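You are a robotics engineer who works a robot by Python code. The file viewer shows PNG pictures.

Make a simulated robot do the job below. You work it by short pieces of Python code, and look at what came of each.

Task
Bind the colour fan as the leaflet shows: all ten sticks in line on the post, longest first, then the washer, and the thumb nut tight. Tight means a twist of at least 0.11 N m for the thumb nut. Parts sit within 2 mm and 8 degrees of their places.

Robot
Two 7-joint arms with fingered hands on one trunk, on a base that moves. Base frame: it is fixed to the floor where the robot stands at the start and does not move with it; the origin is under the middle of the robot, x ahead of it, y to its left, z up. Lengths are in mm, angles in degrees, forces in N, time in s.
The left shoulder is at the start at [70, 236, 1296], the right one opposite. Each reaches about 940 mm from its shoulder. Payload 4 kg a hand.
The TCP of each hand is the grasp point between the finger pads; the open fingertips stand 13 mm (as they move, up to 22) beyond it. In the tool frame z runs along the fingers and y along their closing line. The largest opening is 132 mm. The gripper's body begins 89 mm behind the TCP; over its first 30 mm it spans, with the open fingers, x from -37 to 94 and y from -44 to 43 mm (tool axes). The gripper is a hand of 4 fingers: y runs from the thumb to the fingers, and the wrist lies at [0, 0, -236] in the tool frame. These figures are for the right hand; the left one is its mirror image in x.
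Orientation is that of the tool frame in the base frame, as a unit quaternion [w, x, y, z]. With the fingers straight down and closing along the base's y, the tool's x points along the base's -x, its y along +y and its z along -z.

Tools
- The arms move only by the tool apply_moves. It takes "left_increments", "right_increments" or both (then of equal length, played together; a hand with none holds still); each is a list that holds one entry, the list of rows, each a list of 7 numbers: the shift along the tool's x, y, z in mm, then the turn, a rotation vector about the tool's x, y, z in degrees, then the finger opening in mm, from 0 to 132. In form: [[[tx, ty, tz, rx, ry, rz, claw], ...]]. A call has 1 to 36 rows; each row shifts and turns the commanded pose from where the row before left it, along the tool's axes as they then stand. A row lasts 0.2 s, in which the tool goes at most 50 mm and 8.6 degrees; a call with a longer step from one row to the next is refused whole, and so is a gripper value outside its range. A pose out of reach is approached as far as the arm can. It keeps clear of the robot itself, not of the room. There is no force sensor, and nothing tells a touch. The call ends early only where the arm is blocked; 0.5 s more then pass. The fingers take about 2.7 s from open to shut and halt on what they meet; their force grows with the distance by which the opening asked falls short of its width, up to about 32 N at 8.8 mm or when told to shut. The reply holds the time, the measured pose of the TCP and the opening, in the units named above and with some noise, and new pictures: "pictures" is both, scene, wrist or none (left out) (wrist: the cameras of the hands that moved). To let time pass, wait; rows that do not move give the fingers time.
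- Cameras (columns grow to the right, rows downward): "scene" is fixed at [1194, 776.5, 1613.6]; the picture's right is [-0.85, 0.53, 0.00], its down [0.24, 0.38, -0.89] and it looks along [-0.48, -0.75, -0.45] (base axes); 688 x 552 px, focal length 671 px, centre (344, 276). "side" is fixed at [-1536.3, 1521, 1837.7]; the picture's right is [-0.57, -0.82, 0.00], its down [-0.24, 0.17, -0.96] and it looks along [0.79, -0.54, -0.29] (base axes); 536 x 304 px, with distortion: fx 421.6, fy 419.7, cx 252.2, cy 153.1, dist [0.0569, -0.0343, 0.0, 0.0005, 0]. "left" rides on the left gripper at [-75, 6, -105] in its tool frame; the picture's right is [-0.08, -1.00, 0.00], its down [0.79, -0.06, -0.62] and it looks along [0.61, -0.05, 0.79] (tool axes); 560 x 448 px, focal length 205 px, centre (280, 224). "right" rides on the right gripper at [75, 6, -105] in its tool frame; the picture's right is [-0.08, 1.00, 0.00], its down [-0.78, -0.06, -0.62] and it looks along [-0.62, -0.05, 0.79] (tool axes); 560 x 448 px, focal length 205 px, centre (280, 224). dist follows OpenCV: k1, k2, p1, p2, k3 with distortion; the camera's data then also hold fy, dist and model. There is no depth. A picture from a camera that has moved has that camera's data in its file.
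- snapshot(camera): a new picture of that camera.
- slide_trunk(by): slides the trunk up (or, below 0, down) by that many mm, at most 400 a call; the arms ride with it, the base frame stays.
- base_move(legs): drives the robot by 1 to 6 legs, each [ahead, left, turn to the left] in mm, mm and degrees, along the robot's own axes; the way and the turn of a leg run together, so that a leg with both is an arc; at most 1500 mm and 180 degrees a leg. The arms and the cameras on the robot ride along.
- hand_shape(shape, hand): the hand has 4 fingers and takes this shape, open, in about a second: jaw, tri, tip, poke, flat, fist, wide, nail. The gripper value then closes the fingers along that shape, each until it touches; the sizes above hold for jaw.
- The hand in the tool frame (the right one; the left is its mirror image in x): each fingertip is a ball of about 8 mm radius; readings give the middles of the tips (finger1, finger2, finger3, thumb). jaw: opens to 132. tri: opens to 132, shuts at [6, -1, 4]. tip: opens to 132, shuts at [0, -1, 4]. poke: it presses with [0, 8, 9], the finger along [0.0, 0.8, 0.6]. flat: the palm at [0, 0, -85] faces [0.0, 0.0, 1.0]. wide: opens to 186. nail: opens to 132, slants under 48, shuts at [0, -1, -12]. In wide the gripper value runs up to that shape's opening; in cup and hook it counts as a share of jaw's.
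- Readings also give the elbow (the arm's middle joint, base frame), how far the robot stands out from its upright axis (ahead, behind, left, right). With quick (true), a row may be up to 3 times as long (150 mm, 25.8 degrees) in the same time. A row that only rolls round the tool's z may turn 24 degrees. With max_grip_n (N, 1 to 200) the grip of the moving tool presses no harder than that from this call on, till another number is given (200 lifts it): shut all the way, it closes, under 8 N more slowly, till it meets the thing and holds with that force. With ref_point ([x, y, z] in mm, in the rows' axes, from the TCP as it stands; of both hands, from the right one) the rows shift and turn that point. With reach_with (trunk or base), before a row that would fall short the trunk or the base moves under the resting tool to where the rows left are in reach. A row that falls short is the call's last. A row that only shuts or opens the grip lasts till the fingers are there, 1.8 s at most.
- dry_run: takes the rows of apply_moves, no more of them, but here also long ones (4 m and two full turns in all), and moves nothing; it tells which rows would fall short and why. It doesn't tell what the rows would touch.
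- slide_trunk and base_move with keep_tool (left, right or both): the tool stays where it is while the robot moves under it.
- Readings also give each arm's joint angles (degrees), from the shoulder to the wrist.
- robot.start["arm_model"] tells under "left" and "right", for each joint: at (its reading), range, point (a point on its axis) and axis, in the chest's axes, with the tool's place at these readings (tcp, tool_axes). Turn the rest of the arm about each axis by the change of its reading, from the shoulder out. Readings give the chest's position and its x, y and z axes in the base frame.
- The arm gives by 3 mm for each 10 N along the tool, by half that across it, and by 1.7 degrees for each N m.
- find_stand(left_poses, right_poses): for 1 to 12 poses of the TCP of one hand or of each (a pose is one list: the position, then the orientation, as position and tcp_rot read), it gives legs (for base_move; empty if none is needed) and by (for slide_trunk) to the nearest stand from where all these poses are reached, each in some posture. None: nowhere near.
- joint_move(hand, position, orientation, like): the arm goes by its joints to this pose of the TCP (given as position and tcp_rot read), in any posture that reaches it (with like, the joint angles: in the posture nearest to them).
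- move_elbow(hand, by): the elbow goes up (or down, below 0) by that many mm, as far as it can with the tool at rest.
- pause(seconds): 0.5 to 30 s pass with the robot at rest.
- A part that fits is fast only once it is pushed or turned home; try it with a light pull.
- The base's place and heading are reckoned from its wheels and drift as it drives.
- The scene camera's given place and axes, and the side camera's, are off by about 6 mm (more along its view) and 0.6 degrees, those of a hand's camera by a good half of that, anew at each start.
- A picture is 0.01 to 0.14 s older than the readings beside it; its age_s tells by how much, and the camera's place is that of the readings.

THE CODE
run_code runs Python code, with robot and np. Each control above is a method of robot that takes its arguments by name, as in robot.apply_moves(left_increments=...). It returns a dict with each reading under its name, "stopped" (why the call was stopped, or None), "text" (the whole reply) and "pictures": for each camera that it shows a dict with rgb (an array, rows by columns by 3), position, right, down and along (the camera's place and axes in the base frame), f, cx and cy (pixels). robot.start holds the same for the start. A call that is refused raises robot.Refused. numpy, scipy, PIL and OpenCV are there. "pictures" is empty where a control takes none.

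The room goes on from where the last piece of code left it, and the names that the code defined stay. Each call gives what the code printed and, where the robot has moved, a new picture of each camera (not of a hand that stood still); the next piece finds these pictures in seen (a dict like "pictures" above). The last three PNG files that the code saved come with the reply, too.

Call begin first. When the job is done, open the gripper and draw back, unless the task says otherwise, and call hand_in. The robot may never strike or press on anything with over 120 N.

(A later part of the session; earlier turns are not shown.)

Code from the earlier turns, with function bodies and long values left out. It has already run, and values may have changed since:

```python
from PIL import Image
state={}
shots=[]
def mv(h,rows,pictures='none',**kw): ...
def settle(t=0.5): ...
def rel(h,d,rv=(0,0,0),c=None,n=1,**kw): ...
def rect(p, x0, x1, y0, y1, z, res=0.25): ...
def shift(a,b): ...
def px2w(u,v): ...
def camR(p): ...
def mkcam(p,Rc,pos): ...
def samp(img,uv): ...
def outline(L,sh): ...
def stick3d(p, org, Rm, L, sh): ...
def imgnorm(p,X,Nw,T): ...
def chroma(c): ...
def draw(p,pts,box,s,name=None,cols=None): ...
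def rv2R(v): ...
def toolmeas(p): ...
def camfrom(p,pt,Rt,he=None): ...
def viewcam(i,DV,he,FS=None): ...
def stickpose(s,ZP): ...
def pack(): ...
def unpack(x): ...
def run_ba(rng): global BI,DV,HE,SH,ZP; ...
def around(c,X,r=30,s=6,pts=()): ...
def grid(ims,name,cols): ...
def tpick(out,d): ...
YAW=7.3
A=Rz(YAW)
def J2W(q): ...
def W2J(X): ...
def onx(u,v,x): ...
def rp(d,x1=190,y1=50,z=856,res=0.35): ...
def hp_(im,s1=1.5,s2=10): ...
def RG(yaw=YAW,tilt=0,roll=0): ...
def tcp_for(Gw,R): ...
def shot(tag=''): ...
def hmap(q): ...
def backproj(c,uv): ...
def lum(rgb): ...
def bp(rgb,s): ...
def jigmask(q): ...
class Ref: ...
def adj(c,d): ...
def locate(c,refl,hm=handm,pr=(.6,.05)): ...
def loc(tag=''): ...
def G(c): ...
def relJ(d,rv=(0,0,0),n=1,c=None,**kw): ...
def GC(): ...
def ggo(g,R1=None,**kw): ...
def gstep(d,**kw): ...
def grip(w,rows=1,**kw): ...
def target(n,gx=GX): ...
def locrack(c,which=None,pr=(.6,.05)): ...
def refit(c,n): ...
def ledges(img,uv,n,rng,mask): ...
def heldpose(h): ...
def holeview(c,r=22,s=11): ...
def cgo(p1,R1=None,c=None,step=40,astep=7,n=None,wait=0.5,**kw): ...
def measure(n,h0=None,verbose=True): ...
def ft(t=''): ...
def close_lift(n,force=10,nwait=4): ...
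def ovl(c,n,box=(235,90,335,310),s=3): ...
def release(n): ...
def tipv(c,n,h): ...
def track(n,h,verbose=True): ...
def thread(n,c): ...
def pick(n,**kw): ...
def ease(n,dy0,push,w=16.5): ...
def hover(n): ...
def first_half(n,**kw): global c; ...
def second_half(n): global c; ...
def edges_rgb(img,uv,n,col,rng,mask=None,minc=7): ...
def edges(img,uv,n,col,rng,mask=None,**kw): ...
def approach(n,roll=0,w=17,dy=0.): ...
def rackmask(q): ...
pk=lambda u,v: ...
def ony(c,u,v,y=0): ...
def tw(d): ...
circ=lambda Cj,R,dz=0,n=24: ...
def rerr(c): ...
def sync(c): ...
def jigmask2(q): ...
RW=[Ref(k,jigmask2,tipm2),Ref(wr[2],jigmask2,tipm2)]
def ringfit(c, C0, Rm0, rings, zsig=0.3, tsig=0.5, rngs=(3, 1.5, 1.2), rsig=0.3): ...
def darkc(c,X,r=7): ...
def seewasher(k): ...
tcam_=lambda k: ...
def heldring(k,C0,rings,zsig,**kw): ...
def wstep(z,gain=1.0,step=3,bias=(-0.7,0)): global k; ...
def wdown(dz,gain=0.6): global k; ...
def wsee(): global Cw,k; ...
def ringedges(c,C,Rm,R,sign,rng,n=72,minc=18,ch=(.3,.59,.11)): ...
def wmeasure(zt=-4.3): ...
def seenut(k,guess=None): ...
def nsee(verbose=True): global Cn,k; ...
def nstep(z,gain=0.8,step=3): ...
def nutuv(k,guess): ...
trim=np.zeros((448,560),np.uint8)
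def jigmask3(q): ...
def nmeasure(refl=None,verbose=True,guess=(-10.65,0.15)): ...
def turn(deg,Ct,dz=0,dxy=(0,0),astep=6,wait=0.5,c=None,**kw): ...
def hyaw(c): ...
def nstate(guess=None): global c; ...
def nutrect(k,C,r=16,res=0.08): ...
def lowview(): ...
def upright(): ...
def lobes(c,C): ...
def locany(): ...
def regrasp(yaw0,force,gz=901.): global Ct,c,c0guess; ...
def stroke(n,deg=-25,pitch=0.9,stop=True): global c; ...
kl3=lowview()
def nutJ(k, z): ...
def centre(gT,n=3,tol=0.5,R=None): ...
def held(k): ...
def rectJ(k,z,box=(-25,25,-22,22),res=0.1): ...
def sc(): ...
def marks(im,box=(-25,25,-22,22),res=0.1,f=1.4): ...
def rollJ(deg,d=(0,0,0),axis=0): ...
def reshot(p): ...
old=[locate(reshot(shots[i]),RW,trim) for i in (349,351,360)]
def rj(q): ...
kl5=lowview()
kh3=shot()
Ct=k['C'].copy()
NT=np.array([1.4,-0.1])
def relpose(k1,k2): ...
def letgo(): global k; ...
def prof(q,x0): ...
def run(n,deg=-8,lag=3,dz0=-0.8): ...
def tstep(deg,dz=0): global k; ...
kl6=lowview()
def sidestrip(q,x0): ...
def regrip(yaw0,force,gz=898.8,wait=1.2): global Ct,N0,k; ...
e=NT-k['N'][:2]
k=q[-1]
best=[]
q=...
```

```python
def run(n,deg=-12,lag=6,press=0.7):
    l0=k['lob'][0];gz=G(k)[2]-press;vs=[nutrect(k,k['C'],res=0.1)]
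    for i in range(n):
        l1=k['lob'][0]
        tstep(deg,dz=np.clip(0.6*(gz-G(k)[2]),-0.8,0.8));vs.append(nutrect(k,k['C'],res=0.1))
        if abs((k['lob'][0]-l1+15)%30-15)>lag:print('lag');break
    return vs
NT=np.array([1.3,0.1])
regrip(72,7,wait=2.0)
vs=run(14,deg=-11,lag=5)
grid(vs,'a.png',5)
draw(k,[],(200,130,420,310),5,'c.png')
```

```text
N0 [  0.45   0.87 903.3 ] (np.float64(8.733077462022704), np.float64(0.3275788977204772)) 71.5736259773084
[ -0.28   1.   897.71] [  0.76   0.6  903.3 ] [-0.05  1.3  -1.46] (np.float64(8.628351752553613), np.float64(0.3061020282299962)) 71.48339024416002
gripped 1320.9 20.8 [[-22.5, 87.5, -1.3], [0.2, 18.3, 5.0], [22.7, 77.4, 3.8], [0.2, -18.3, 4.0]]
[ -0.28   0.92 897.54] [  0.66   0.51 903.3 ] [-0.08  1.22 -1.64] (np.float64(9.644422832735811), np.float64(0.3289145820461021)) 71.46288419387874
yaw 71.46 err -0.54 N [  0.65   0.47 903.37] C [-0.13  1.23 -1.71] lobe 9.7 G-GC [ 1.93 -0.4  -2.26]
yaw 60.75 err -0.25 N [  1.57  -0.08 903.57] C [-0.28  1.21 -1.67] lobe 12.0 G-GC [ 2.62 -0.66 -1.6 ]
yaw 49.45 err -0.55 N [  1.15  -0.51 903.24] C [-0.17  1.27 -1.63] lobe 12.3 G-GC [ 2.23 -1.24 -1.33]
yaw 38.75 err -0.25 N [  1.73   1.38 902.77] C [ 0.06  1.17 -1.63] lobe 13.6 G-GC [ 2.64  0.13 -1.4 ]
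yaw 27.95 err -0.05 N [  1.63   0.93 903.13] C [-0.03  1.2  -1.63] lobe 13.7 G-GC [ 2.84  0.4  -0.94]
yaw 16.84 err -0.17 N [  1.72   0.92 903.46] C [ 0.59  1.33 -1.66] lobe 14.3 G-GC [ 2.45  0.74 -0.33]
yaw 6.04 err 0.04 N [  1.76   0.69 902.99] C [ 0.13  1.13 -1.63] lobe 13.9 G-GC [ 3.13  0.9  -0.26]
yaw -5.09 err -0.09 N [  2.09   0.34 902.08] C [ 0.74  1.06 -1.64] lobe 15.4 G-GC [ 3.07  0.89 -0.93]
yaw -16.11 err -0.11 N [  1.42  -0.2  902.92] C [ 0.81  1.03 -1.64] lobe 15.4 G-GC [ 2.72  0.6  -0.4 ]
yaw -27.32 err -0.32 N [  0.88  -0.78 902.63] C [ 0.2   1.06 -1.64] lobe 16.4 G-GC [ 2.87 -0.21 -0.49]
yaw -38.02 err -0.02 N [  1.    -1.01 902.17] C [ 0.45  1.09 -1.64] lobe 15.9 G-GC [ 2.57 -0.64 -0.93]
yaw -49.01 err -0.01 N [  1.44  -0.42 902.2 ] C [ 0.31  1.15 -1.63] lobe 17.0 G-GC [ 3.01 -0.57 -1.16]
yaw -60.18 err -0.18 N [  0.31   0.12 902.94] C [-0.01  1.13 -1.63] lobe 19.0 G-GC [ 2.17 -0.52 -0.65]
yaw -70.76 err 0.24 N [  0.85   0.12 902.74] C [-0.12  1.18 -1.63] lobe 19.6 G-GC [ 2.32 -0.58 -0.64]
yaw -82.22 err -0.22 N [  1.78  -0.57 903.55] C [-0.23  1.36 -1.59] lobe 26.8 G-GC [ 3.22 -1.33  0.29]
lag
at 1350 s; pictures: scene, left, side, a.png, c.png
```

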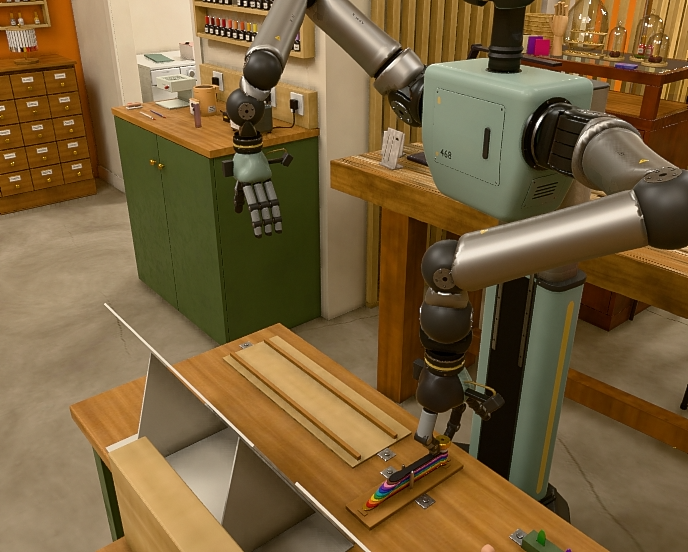

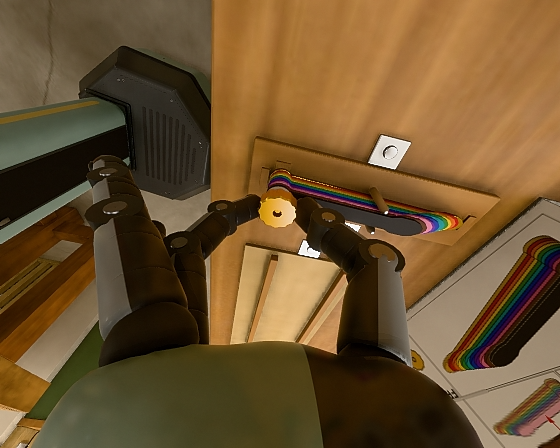

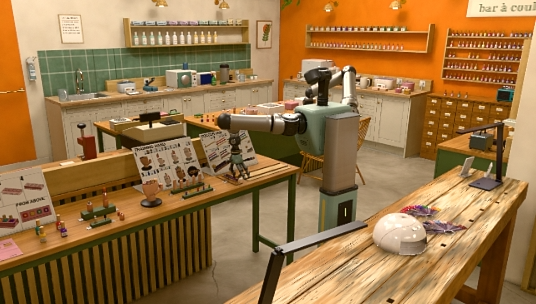

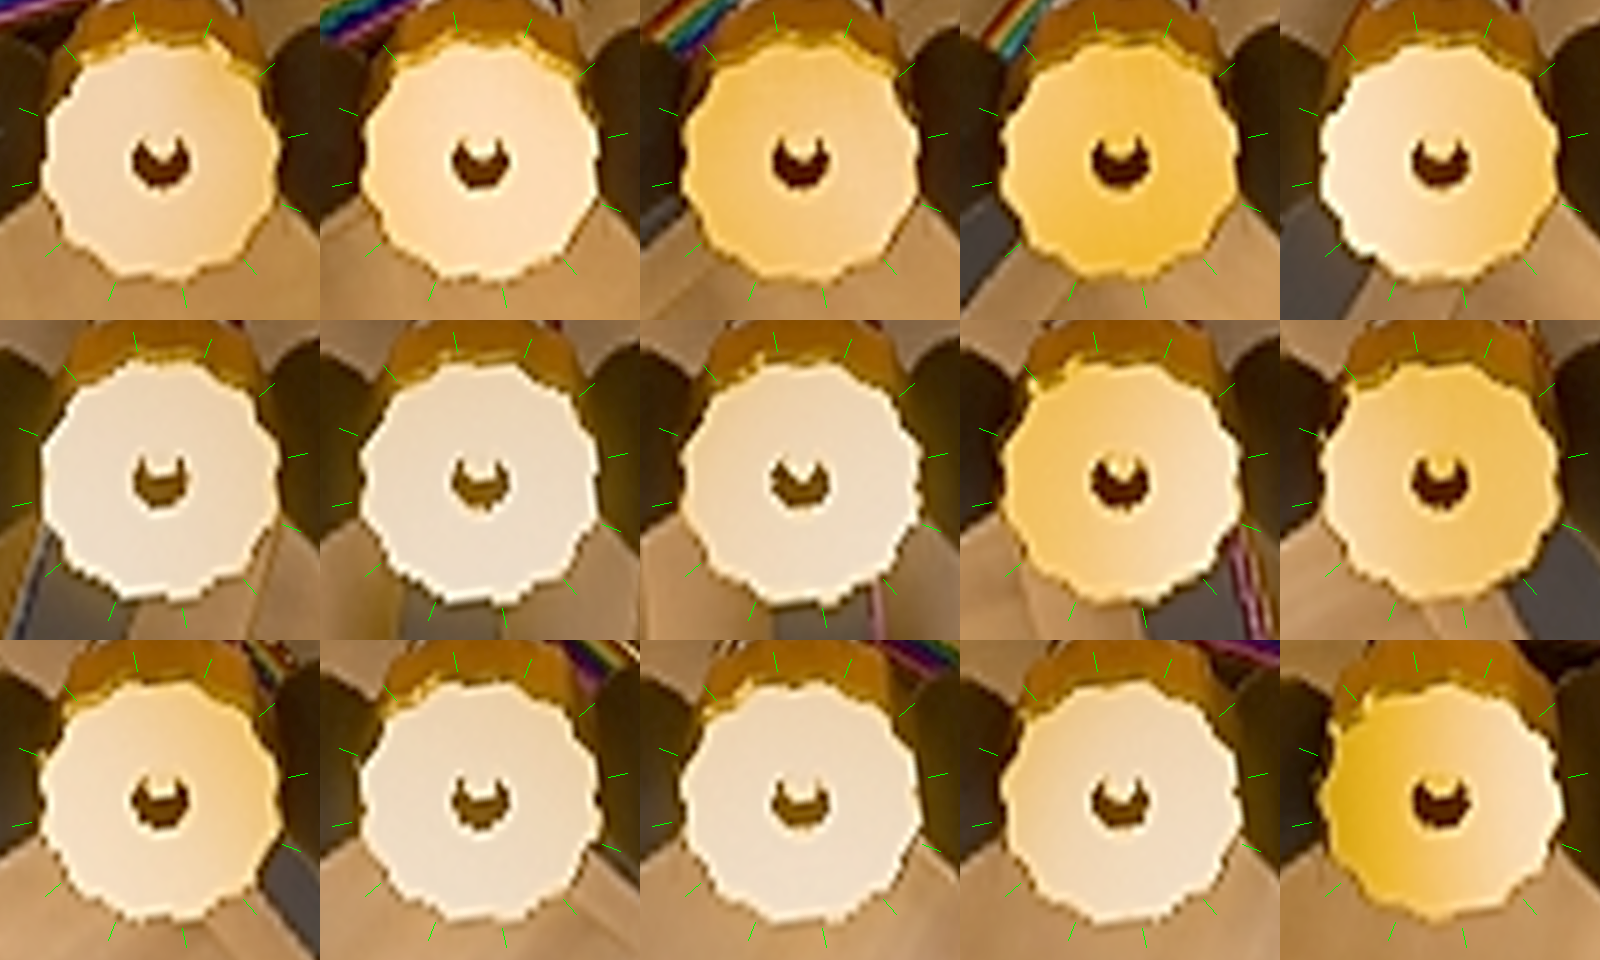

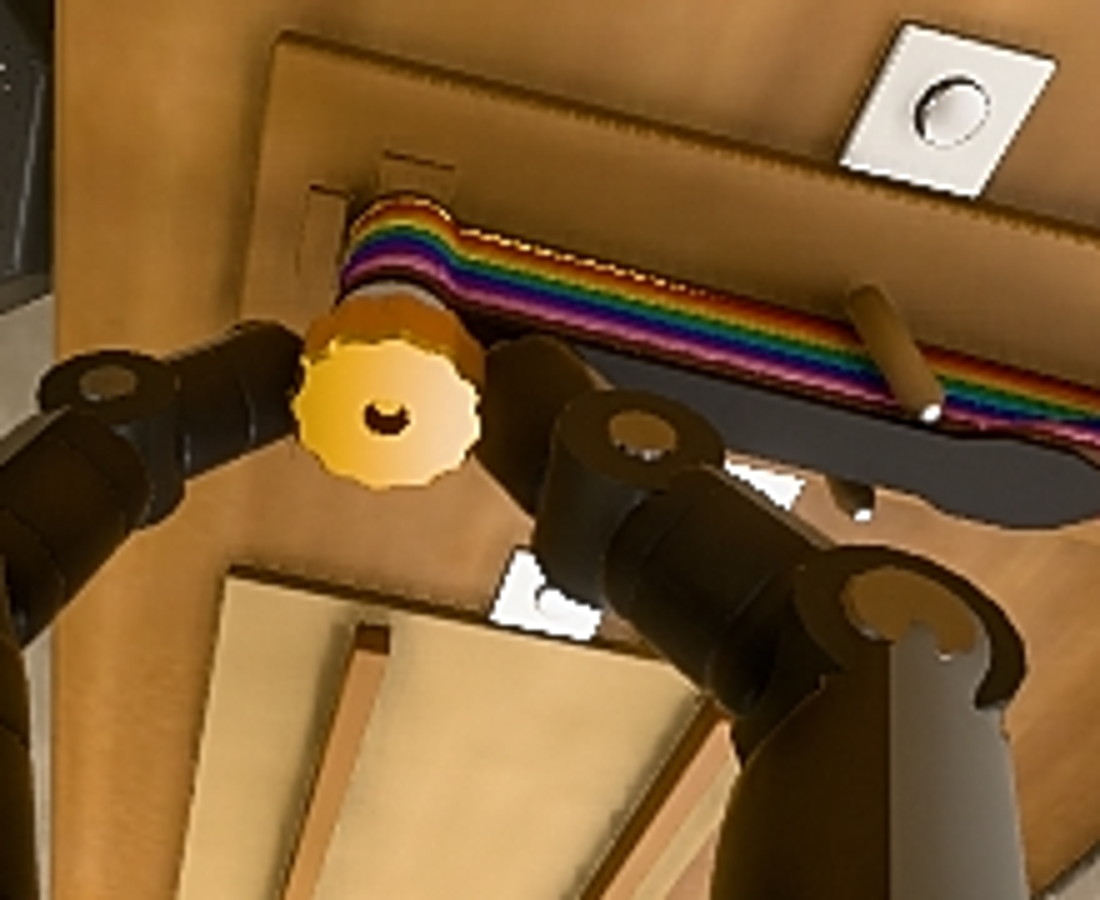

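```python
s1=sc()
ka,kb_=letgo()
s2=sc()
Image.fromarray(np.hstack([x[430:535,345:465] for x in (s1,s2)])).resize((1920,840),Image.LANCZOS).save('b.png')
grid([rj(ka),rj(kb_)],'a.png',2)
```

```text
noise (array([0., 0., 0.]), array([ 0.,  0., -0.]), np.float64(0.010977460015539009), 164)
yaw -82.22 err -0.22 N [  1.78  -0.55 903.58] C [-0.25  1.36 -1.62] lobe 26.8 G-GC [ 3.22 -1.33  0.29]
yaw -82.16 err -0.16 N [  1.64  -0.43 904.23] C [-0.14  0.5  -1.68] lobe 26.2 G-GC [ 2.22 -1.21  0.94]
release (array([-0.74,  0.12,  0.05]), array([ 0.02, -0.01,  0.  ]), np.float64(0.07942904374066018), 164)
at 1353 s; pictures: scene, left, side, b.png, a.png
```

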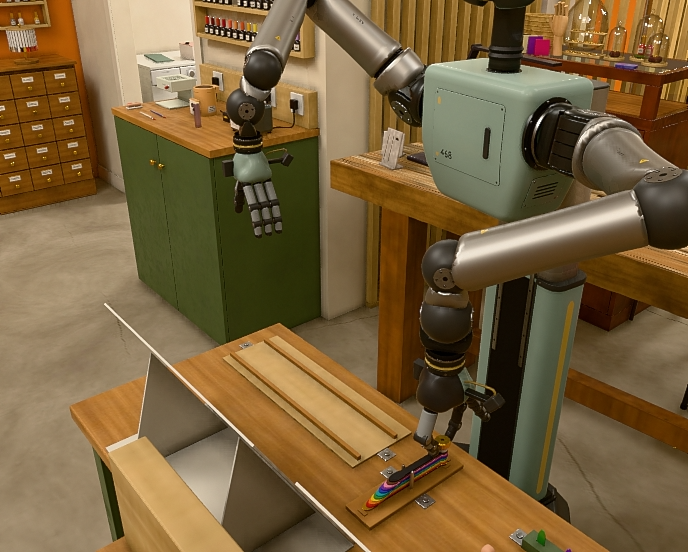

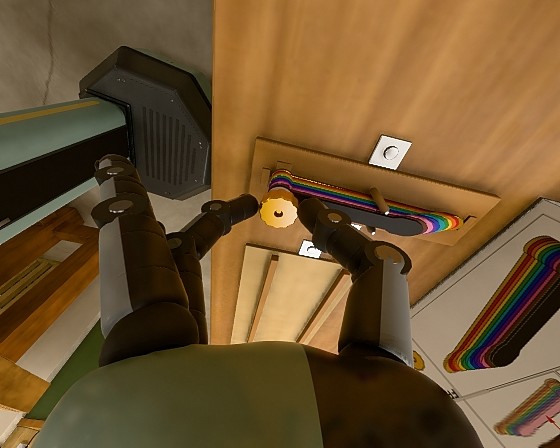

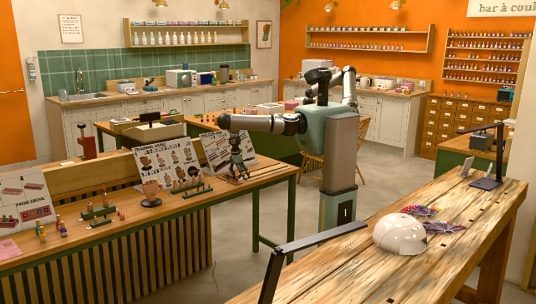

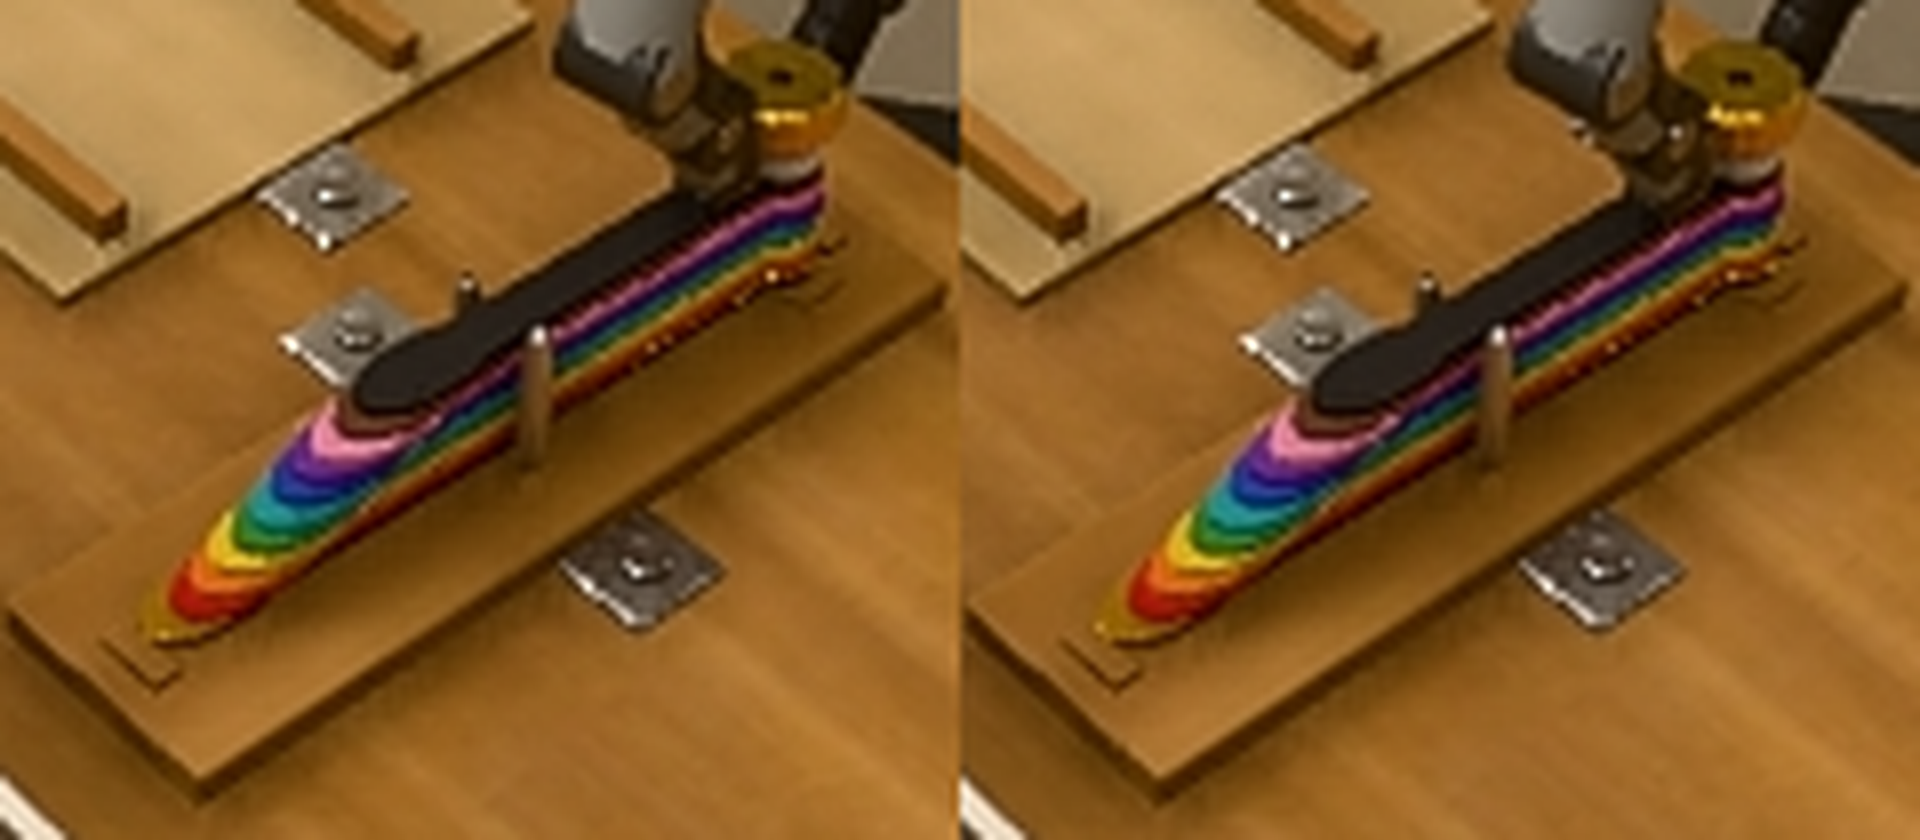

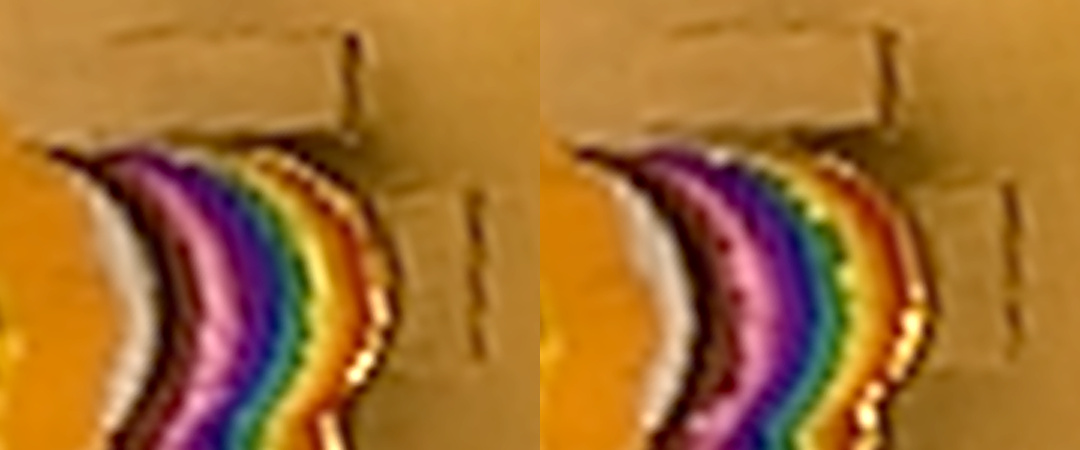

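```python
grip(38,2);gstep([0,0,922-GC()[2]],step=5)
turn(82,np.zeros(3),astep=8);k=locany();sync(k);print(nutJ(k,903.3),k['lob'],hyaw(k));ktop=k
kl7=lowview()
ggo([35,0,927],step=8);kh5=shot();print(W2J(kh5['position']))
ggo([62,0,935],step=10)
Image.fromarray(np.hstack([q['rgb'][20:200,235:355][::-1,::-1] for q in (kh3,kh5)])).resize((1440,1080),Image.LANCZOS).save('a.png')
Image.fromarray(np.hstack([sidestrip(*a) for a in ((kl3,0),(kl5,2.2),(kl6,1.4),(kl7,1.4))])).save('b.png')
draw(ktop,[],(220,130,360,310),6,'c.png')
```

```text
[  3.14   0.64 903.3 ] (np.float64(2.8174011473942002), np.float64(0.35245366225745267)) -0.21626062463322632
[-73.27  -3.98 904.33] [56.7, 72.8, -123.1, 127.8, 64.8, -47.6, -37.0] [0.21 0.22 0.23]
[-99.95  -3.68 904.59]
at 1369 s; pictures: scene, left, side, a.png, b.png, c.png
```

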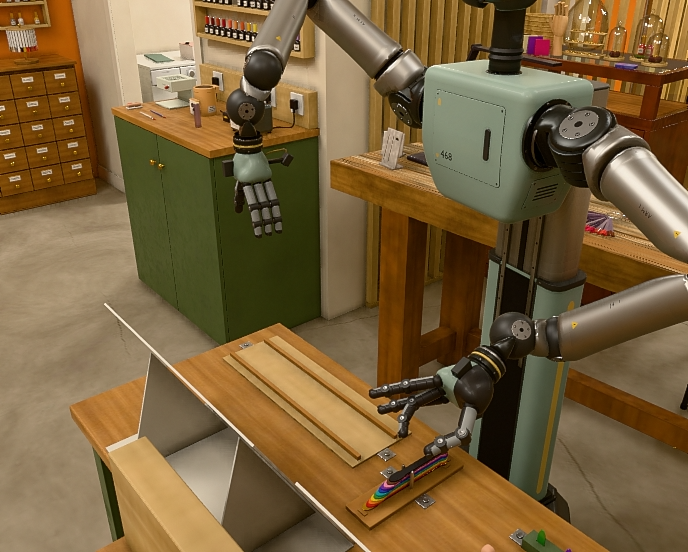

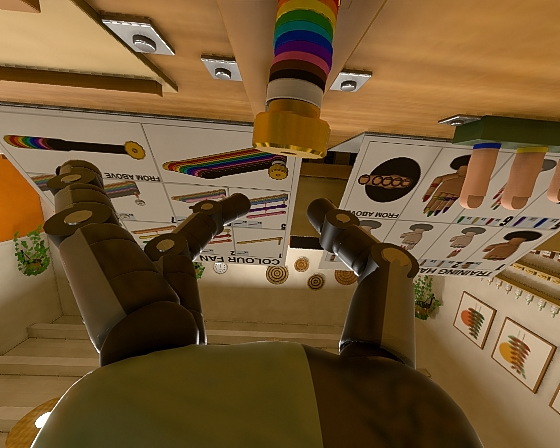

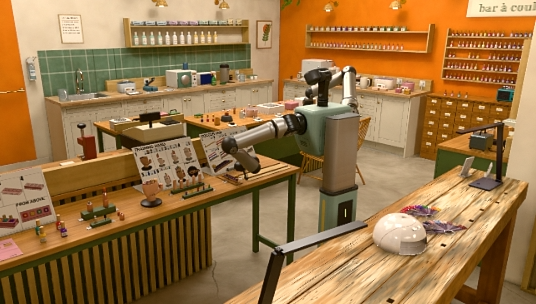

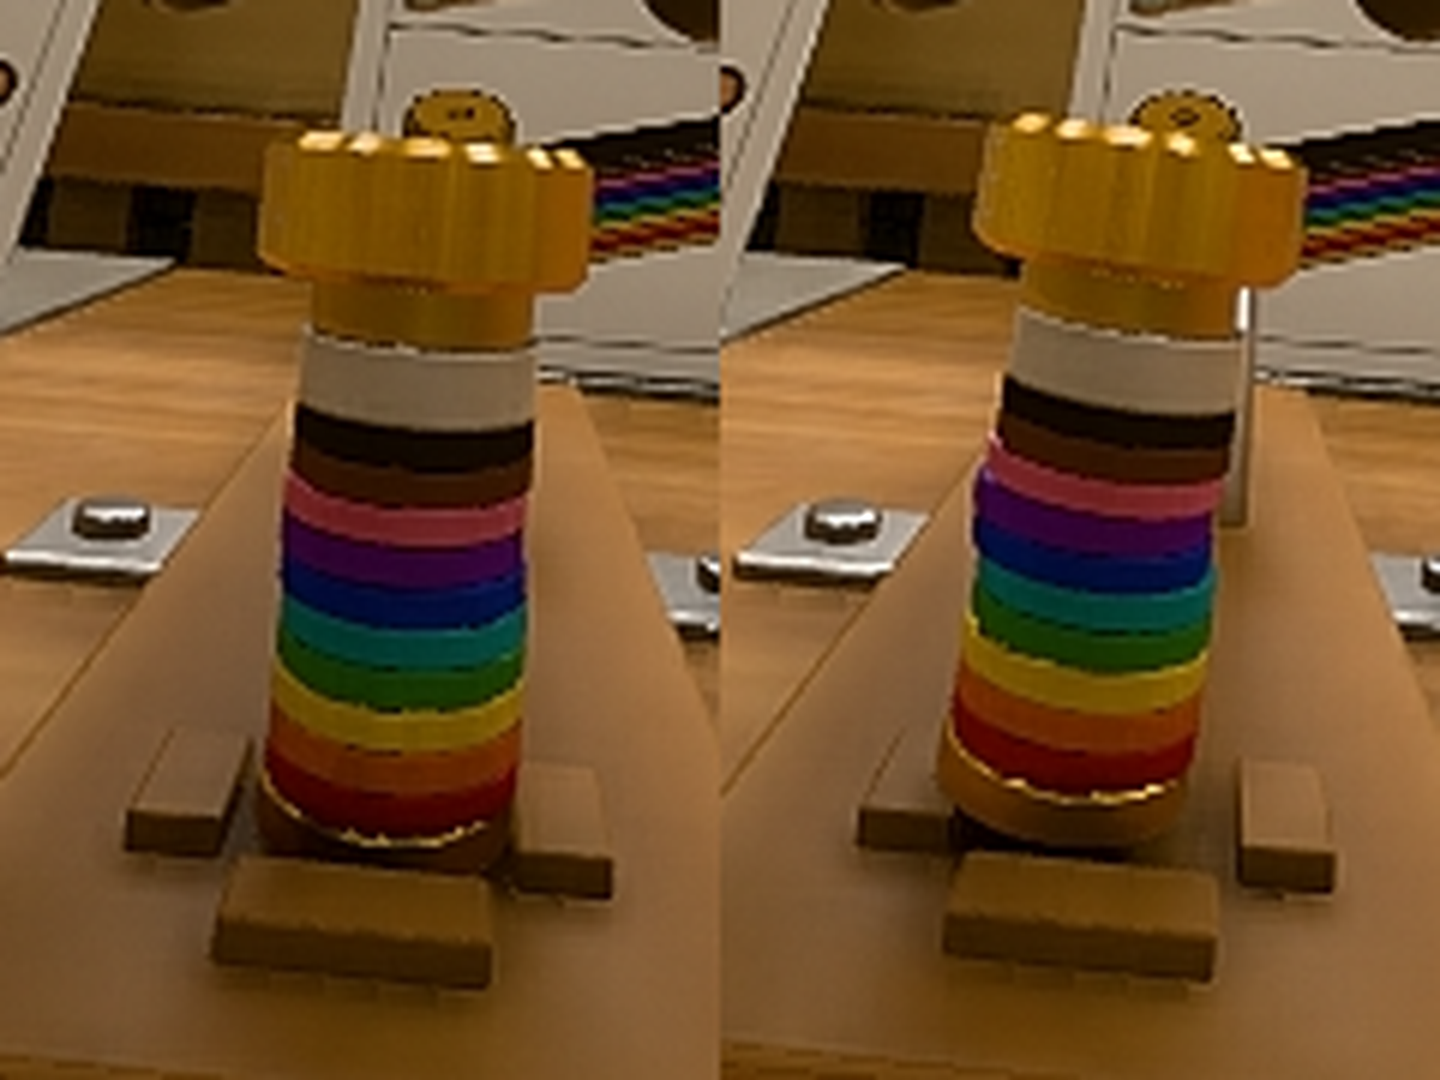

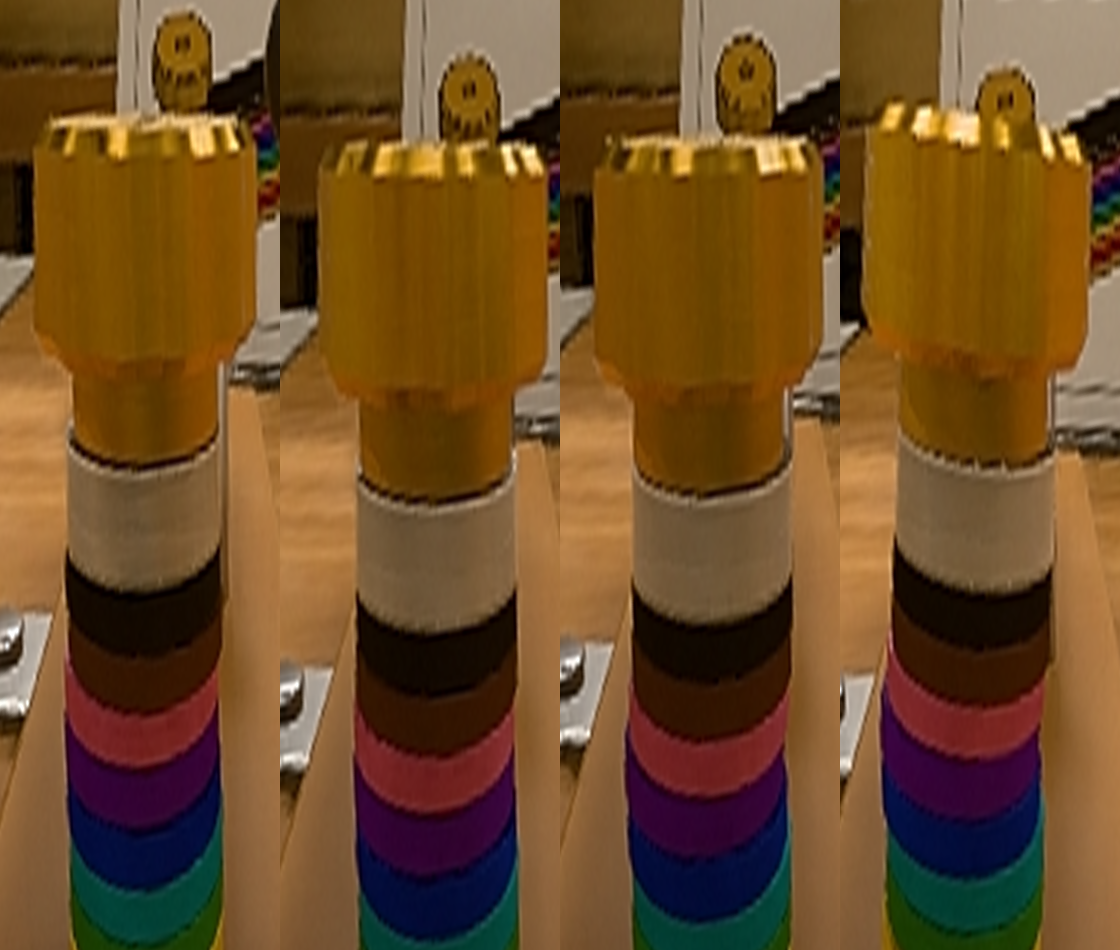

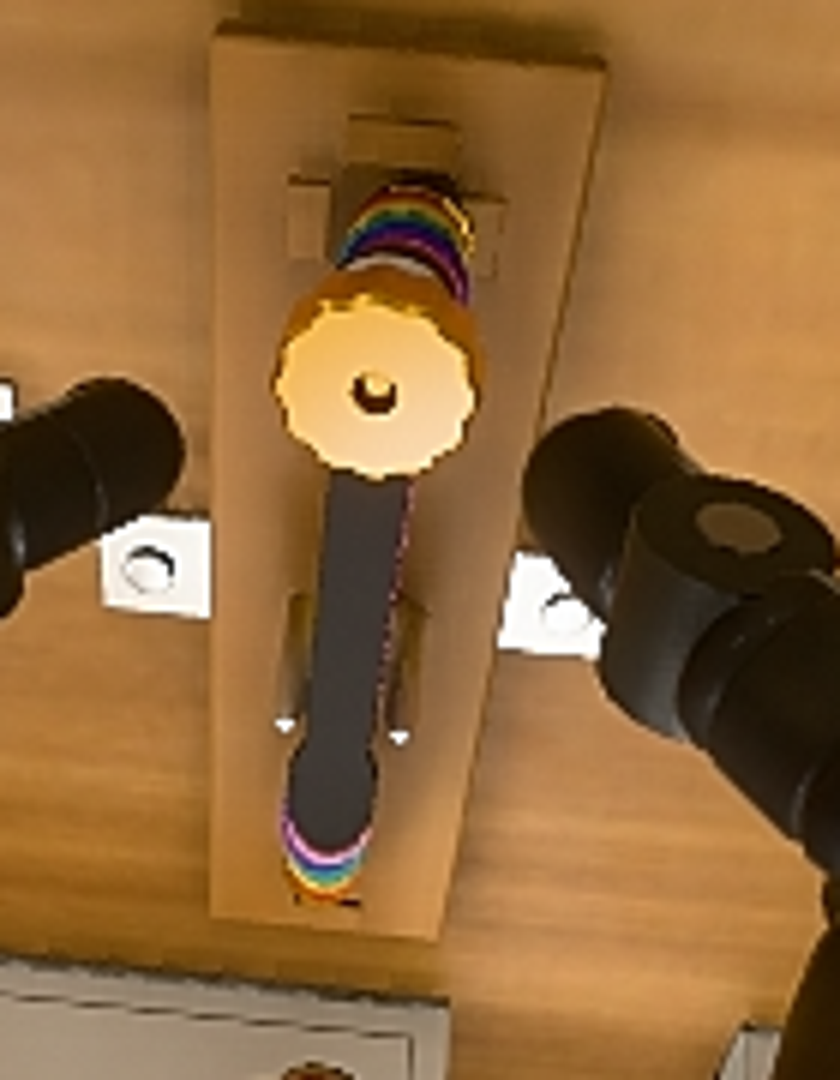

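```python
upright()
ggo([2.4,0.6,922],RG(),step=10);k=locany();sync(k)
N0=nutJ(k,904.3);print(N0);ggo([N0[0],N0[1],904],RG(),step=4)
k=centre([N0[0],N0[1]+0.3,899.6]);N0=nutJ(k,904.3);print(G(k),N0,k['C'],k['lob'])
ims=[rj(old[1]),rj(k)]
grip(31,1,max_grip_n=8);mv('left',[[0,0,0,0,0,0,0]]*2,max_grip_n=8);settle(1.3);ft('gripped')
k=locany();print(G(k),nutJ(k,904.3),k['C'],k['lob']);Ct=k['C'].copy();k=held(k);ims.append(rj(k))
rollJ(-1.7,d=(0,0,0.6));k=held(locany());ims.append(rj(k))
rollJ(-1.5,d=(0,0,0));k=held(locany());ims.append(rj(k))
grid(ims,'a.png',3)
```

```text
[95.2, 64.8, -99.8, 109.6, -81.6, 2.1, 52.4] [ 0.21 -0.09  0.25] [-0.59  0.46 -0.35]
[  2.34   0.39 904.3 ]
[  1.62   0.28 898.85] [  2.29   0.26 904.3 ] [ 0.67  0.19 -1.39] (np.float64(3.8259227989075515), np.float64(0.29729891646546247))
gripped 1386.8 20.1 [[-22.5, 77.4, 3.2], [0.1, 18.5, 4.4], [22.4, 80.1, 3.5], [0.4, -19.9, 4.1]]
[  1.62   0.23 898.62] [  2.44  -0.45 904.3 ] [ 0.82  0.86 -1.58] (np.float64(5.342369560868522), np.float64(0.3328139804022743))
yaw -0.32 err -0.32 N [  2.4   -0.44 904.35] C [ 0.79  0.86 -1.63] lobe 5.3 G-GC [ 0.77  0.   -2.59]
yaw 0.07 err 0.07 N [  2.76   0.55 905.25] C [ 0.77  0.86 -1.63] lobe 5.9 G-GC [ 1.15  0.81 -2.31]
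yaw 0.06 err 0.06 N [  3.2    0.85 906.44] C [ 0.73  1.   -1.62] lobe 6.6 G-GC [ 1.62  1.11 -1.14]
at 1390 s; pictures: scene, left, side, a.png
```

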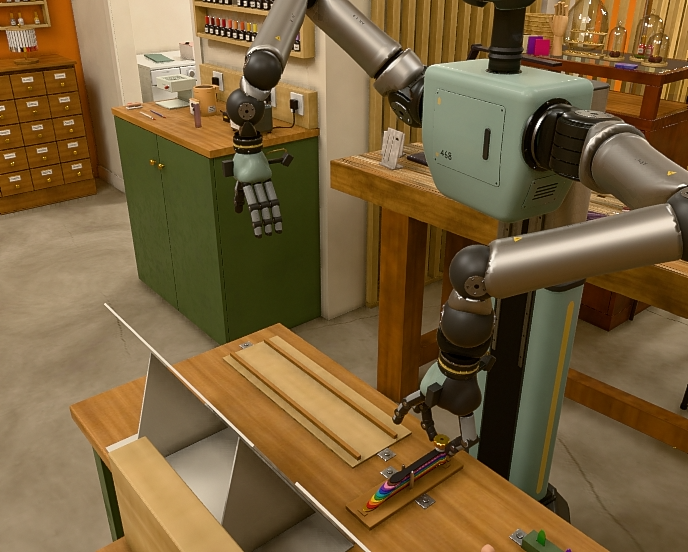

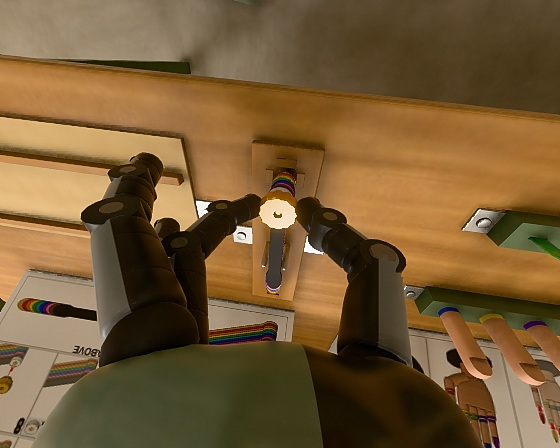

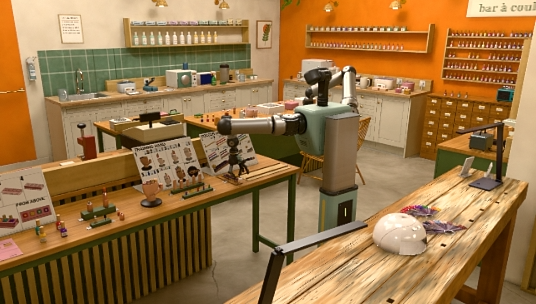

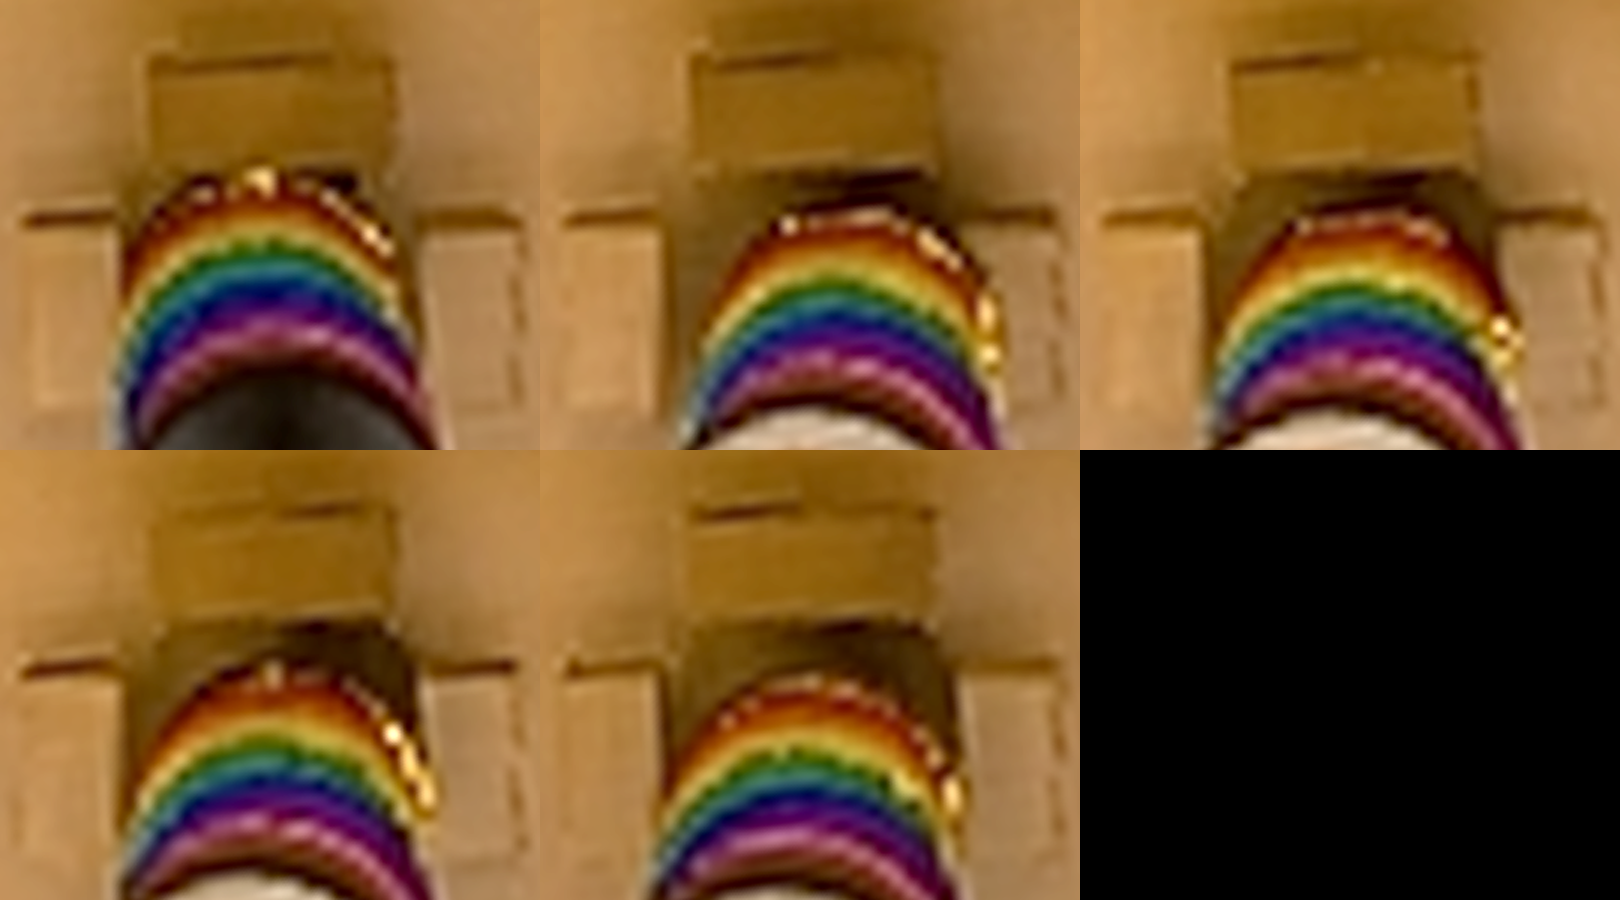

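```python
ims=[rj(old[1])]
for i in range(3):
    e=np.array([1.7,0.4,902.6])-k['N'];d=np.clip(e*np.array([0.6,0.6,1]),-1.5,1.5)
    gstep(d,step=1);k=held(locany());ims.append(rj(k))
grid(ims,'a.png',2)
```

```text
yaw 0.05 err 0.05 N [  1.71   0.21 903.93] C [ 0.63  0.88 -1.63] lobe 6.6 G-GC [ 1.12  0.62 -2.14]
yaw 0.03 err 0.03 N [  1.84   1.21 903.69] C [ 0.56  0.91 -1.63] lobe 6.7 G-GC [ 1.33  1.55 -1.05]
yaw 0.07 err 0.07 N [  1.96  -0.61 902.09] C [ 0.72  1.   -1.62] lobe 6.4 G-GC [ 1.37  0.29 -1.57]
at 1394 s; pictures: scene, left, side, a.png
```

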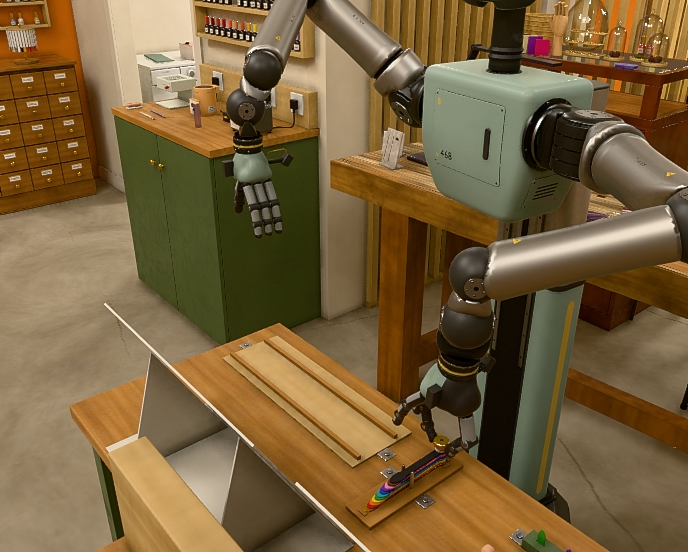

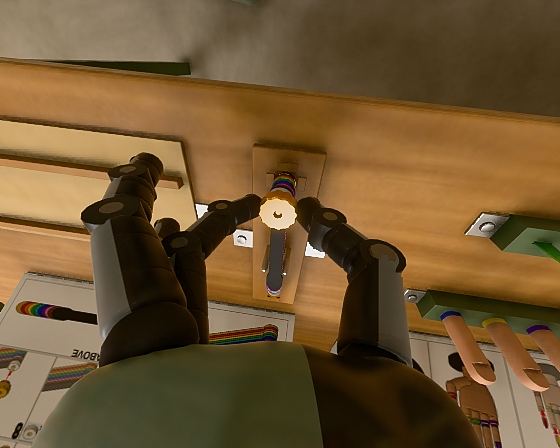

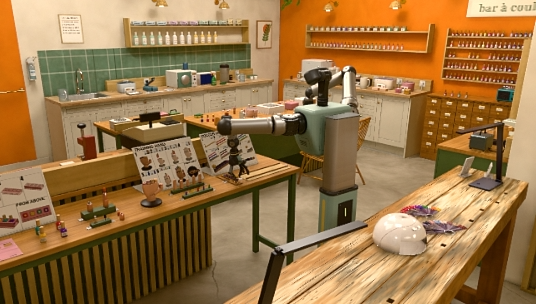

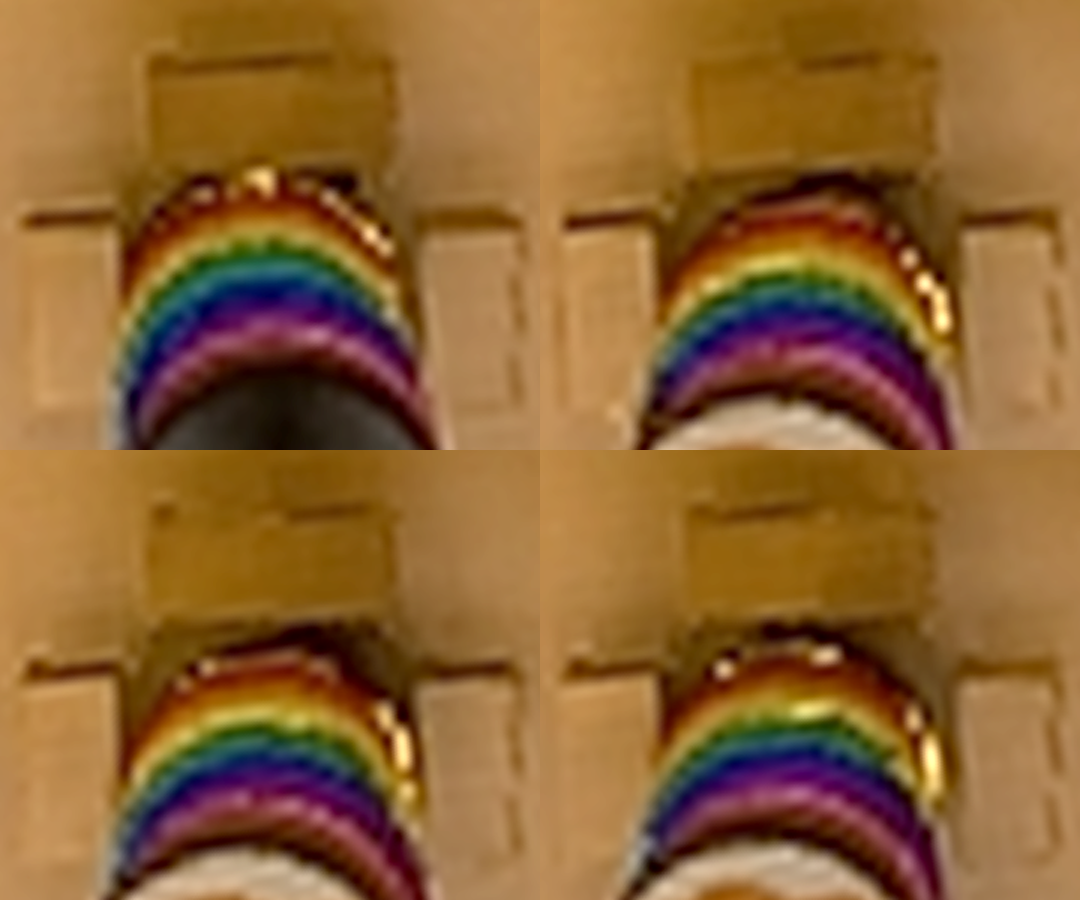

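```python
grip(30,2,max_grip_n=8);settle(0.4);grip(38,2)
ggo([GC()[0],GC()[1],GC()[2]+2],RG(YAW+20),step=3,astep=5);k=locany();sync(k)
NT=np.array([1.4,1.0])
regrip(20,3,wait=2.5)
vs=run(4,deg=-7,lag=5,press=0.3)
ka,kb_=letgo()
grid(vs,'a.png',3)
draw(k,[],(200,130,420,310),5,'c.png')
```

```text
Traceback (most recent call last):
  File "code143", line 1, in <module>
    grip(30,2,max_grip_n=8);settle(0.4);grip(38,2)
                            ~~~~~~^^^^^
  File "code7", line 3, in settle
    return upd(robot.pause(seconds=t))
               ~~~~~~~~~~~^^^^^^^^^^^
Refused: 0.4 is not a number from 0.5 to 30
at 1396 s; pictures: scene, left, side
```

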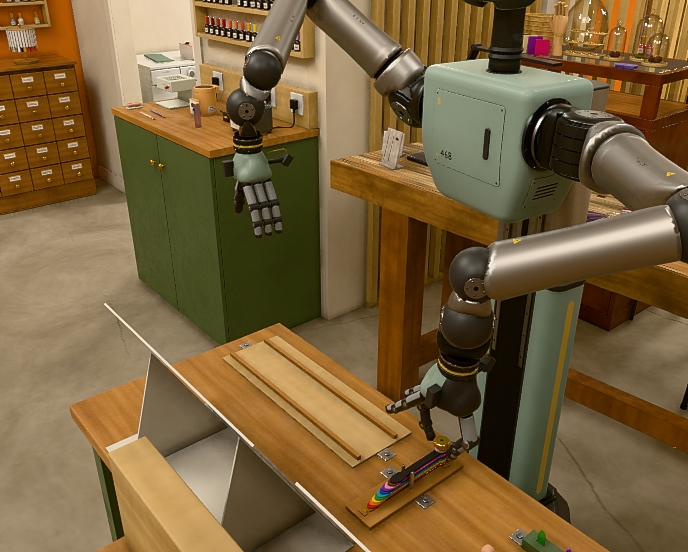

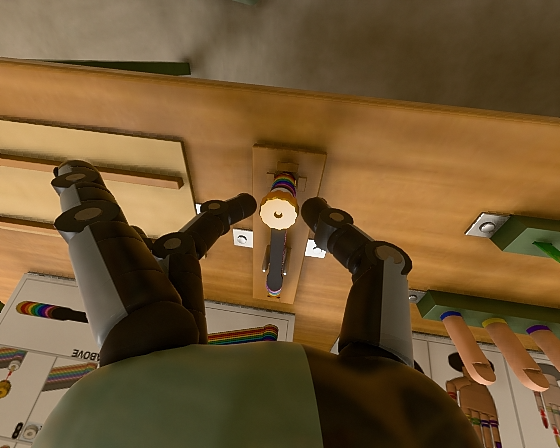

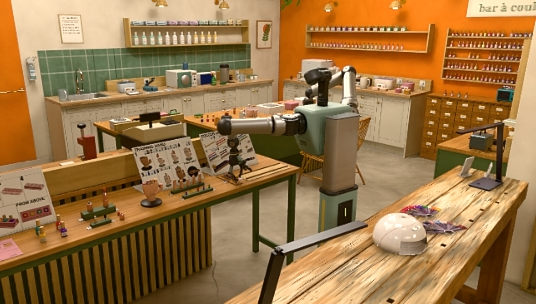

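```python
grip(38,2)
ggo([GC()[0],GC()[1],GC()[2]+2],RG(YAW+20),step=3,astep=5);k=locany();sync(k)
NT=np.array([1.4,1.0])
regrip(20,3,wait=2.5)
vs=run(4,deg=-7,lag=5,press=0.3)
ka,kb_=letgo()
grid(vs,'a.png',3)
draw(k,[],(200,130,420,310),5,'c.png')
```

```text
N0 [  1.2   -0.12 903.3 ] (np.float64(17.135143147410645), np.float64(0.3485055815372685)) 19.705700434632323
[  1.16   0.62 899.77] [  1.26  -0.06 903.3 ] [-0.14  0.76  0.57] (np.float64(17.233196223069122), np.float64(0.34450664565852523)) 19.71299109348618
gripped 1410.3 19.0 [[-22.4, 92.0, -3.3], [0.5, 17.5, 6.0], [23.0, 90.8, -2.6], [0.1, -19.7, 3.7]]
[  1.22   0.51 899.86] [  1.41   0.28 903.3 ] [0.1  0.35 0.63] (np.float64(17.609823153927657), np.float64(0.31398492214562357)) 19.710647043369402
yaw 19.71 err -0.00 N [  1.4    0.28 903.31] C [0.1  0.35 0.63] lobe 17.6 G-GC [ 0.77 -0.04  2.06]
yaw 13.20 err 0.48 N [  1.18   0.15 903.48] C [-0.15  0.11  0.65] lobe 20.5 G-GC [ 0.82 -0.7   2.45]
yaw 6.11 err 0.40 N [  0.94   1.05 902.79] C [-0.92  0.57  0.64] lobe 26.0 G-GC [1.17 0.26 2.02]
lag
noise (array([-0.  , -0.01,  0.  ]), array([0., 0., 0.]), np.float64(0.012230129965558945), 173)
yaw 6.11 err 0.40 N [  0.93   1.02 902.75] C [-0.92  0.57  0.64] lobe 26.0 G-GC [1.16 0.24 1.98]
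yaw 6.07 err 0.36 N [  1.03   0.94 902.71] C [-0.56  0.8   0.65] lobe 25.4 G-GC [0.88 0.35 1.94]
release (array([-0.23,  0.13, -0.1 ]), array([ 0.  ,  0.01, -0.04]), np.float64(0.07076855598450038), 173)
at 1416 s; pictures: scene, left, side, a.png, c.png
```

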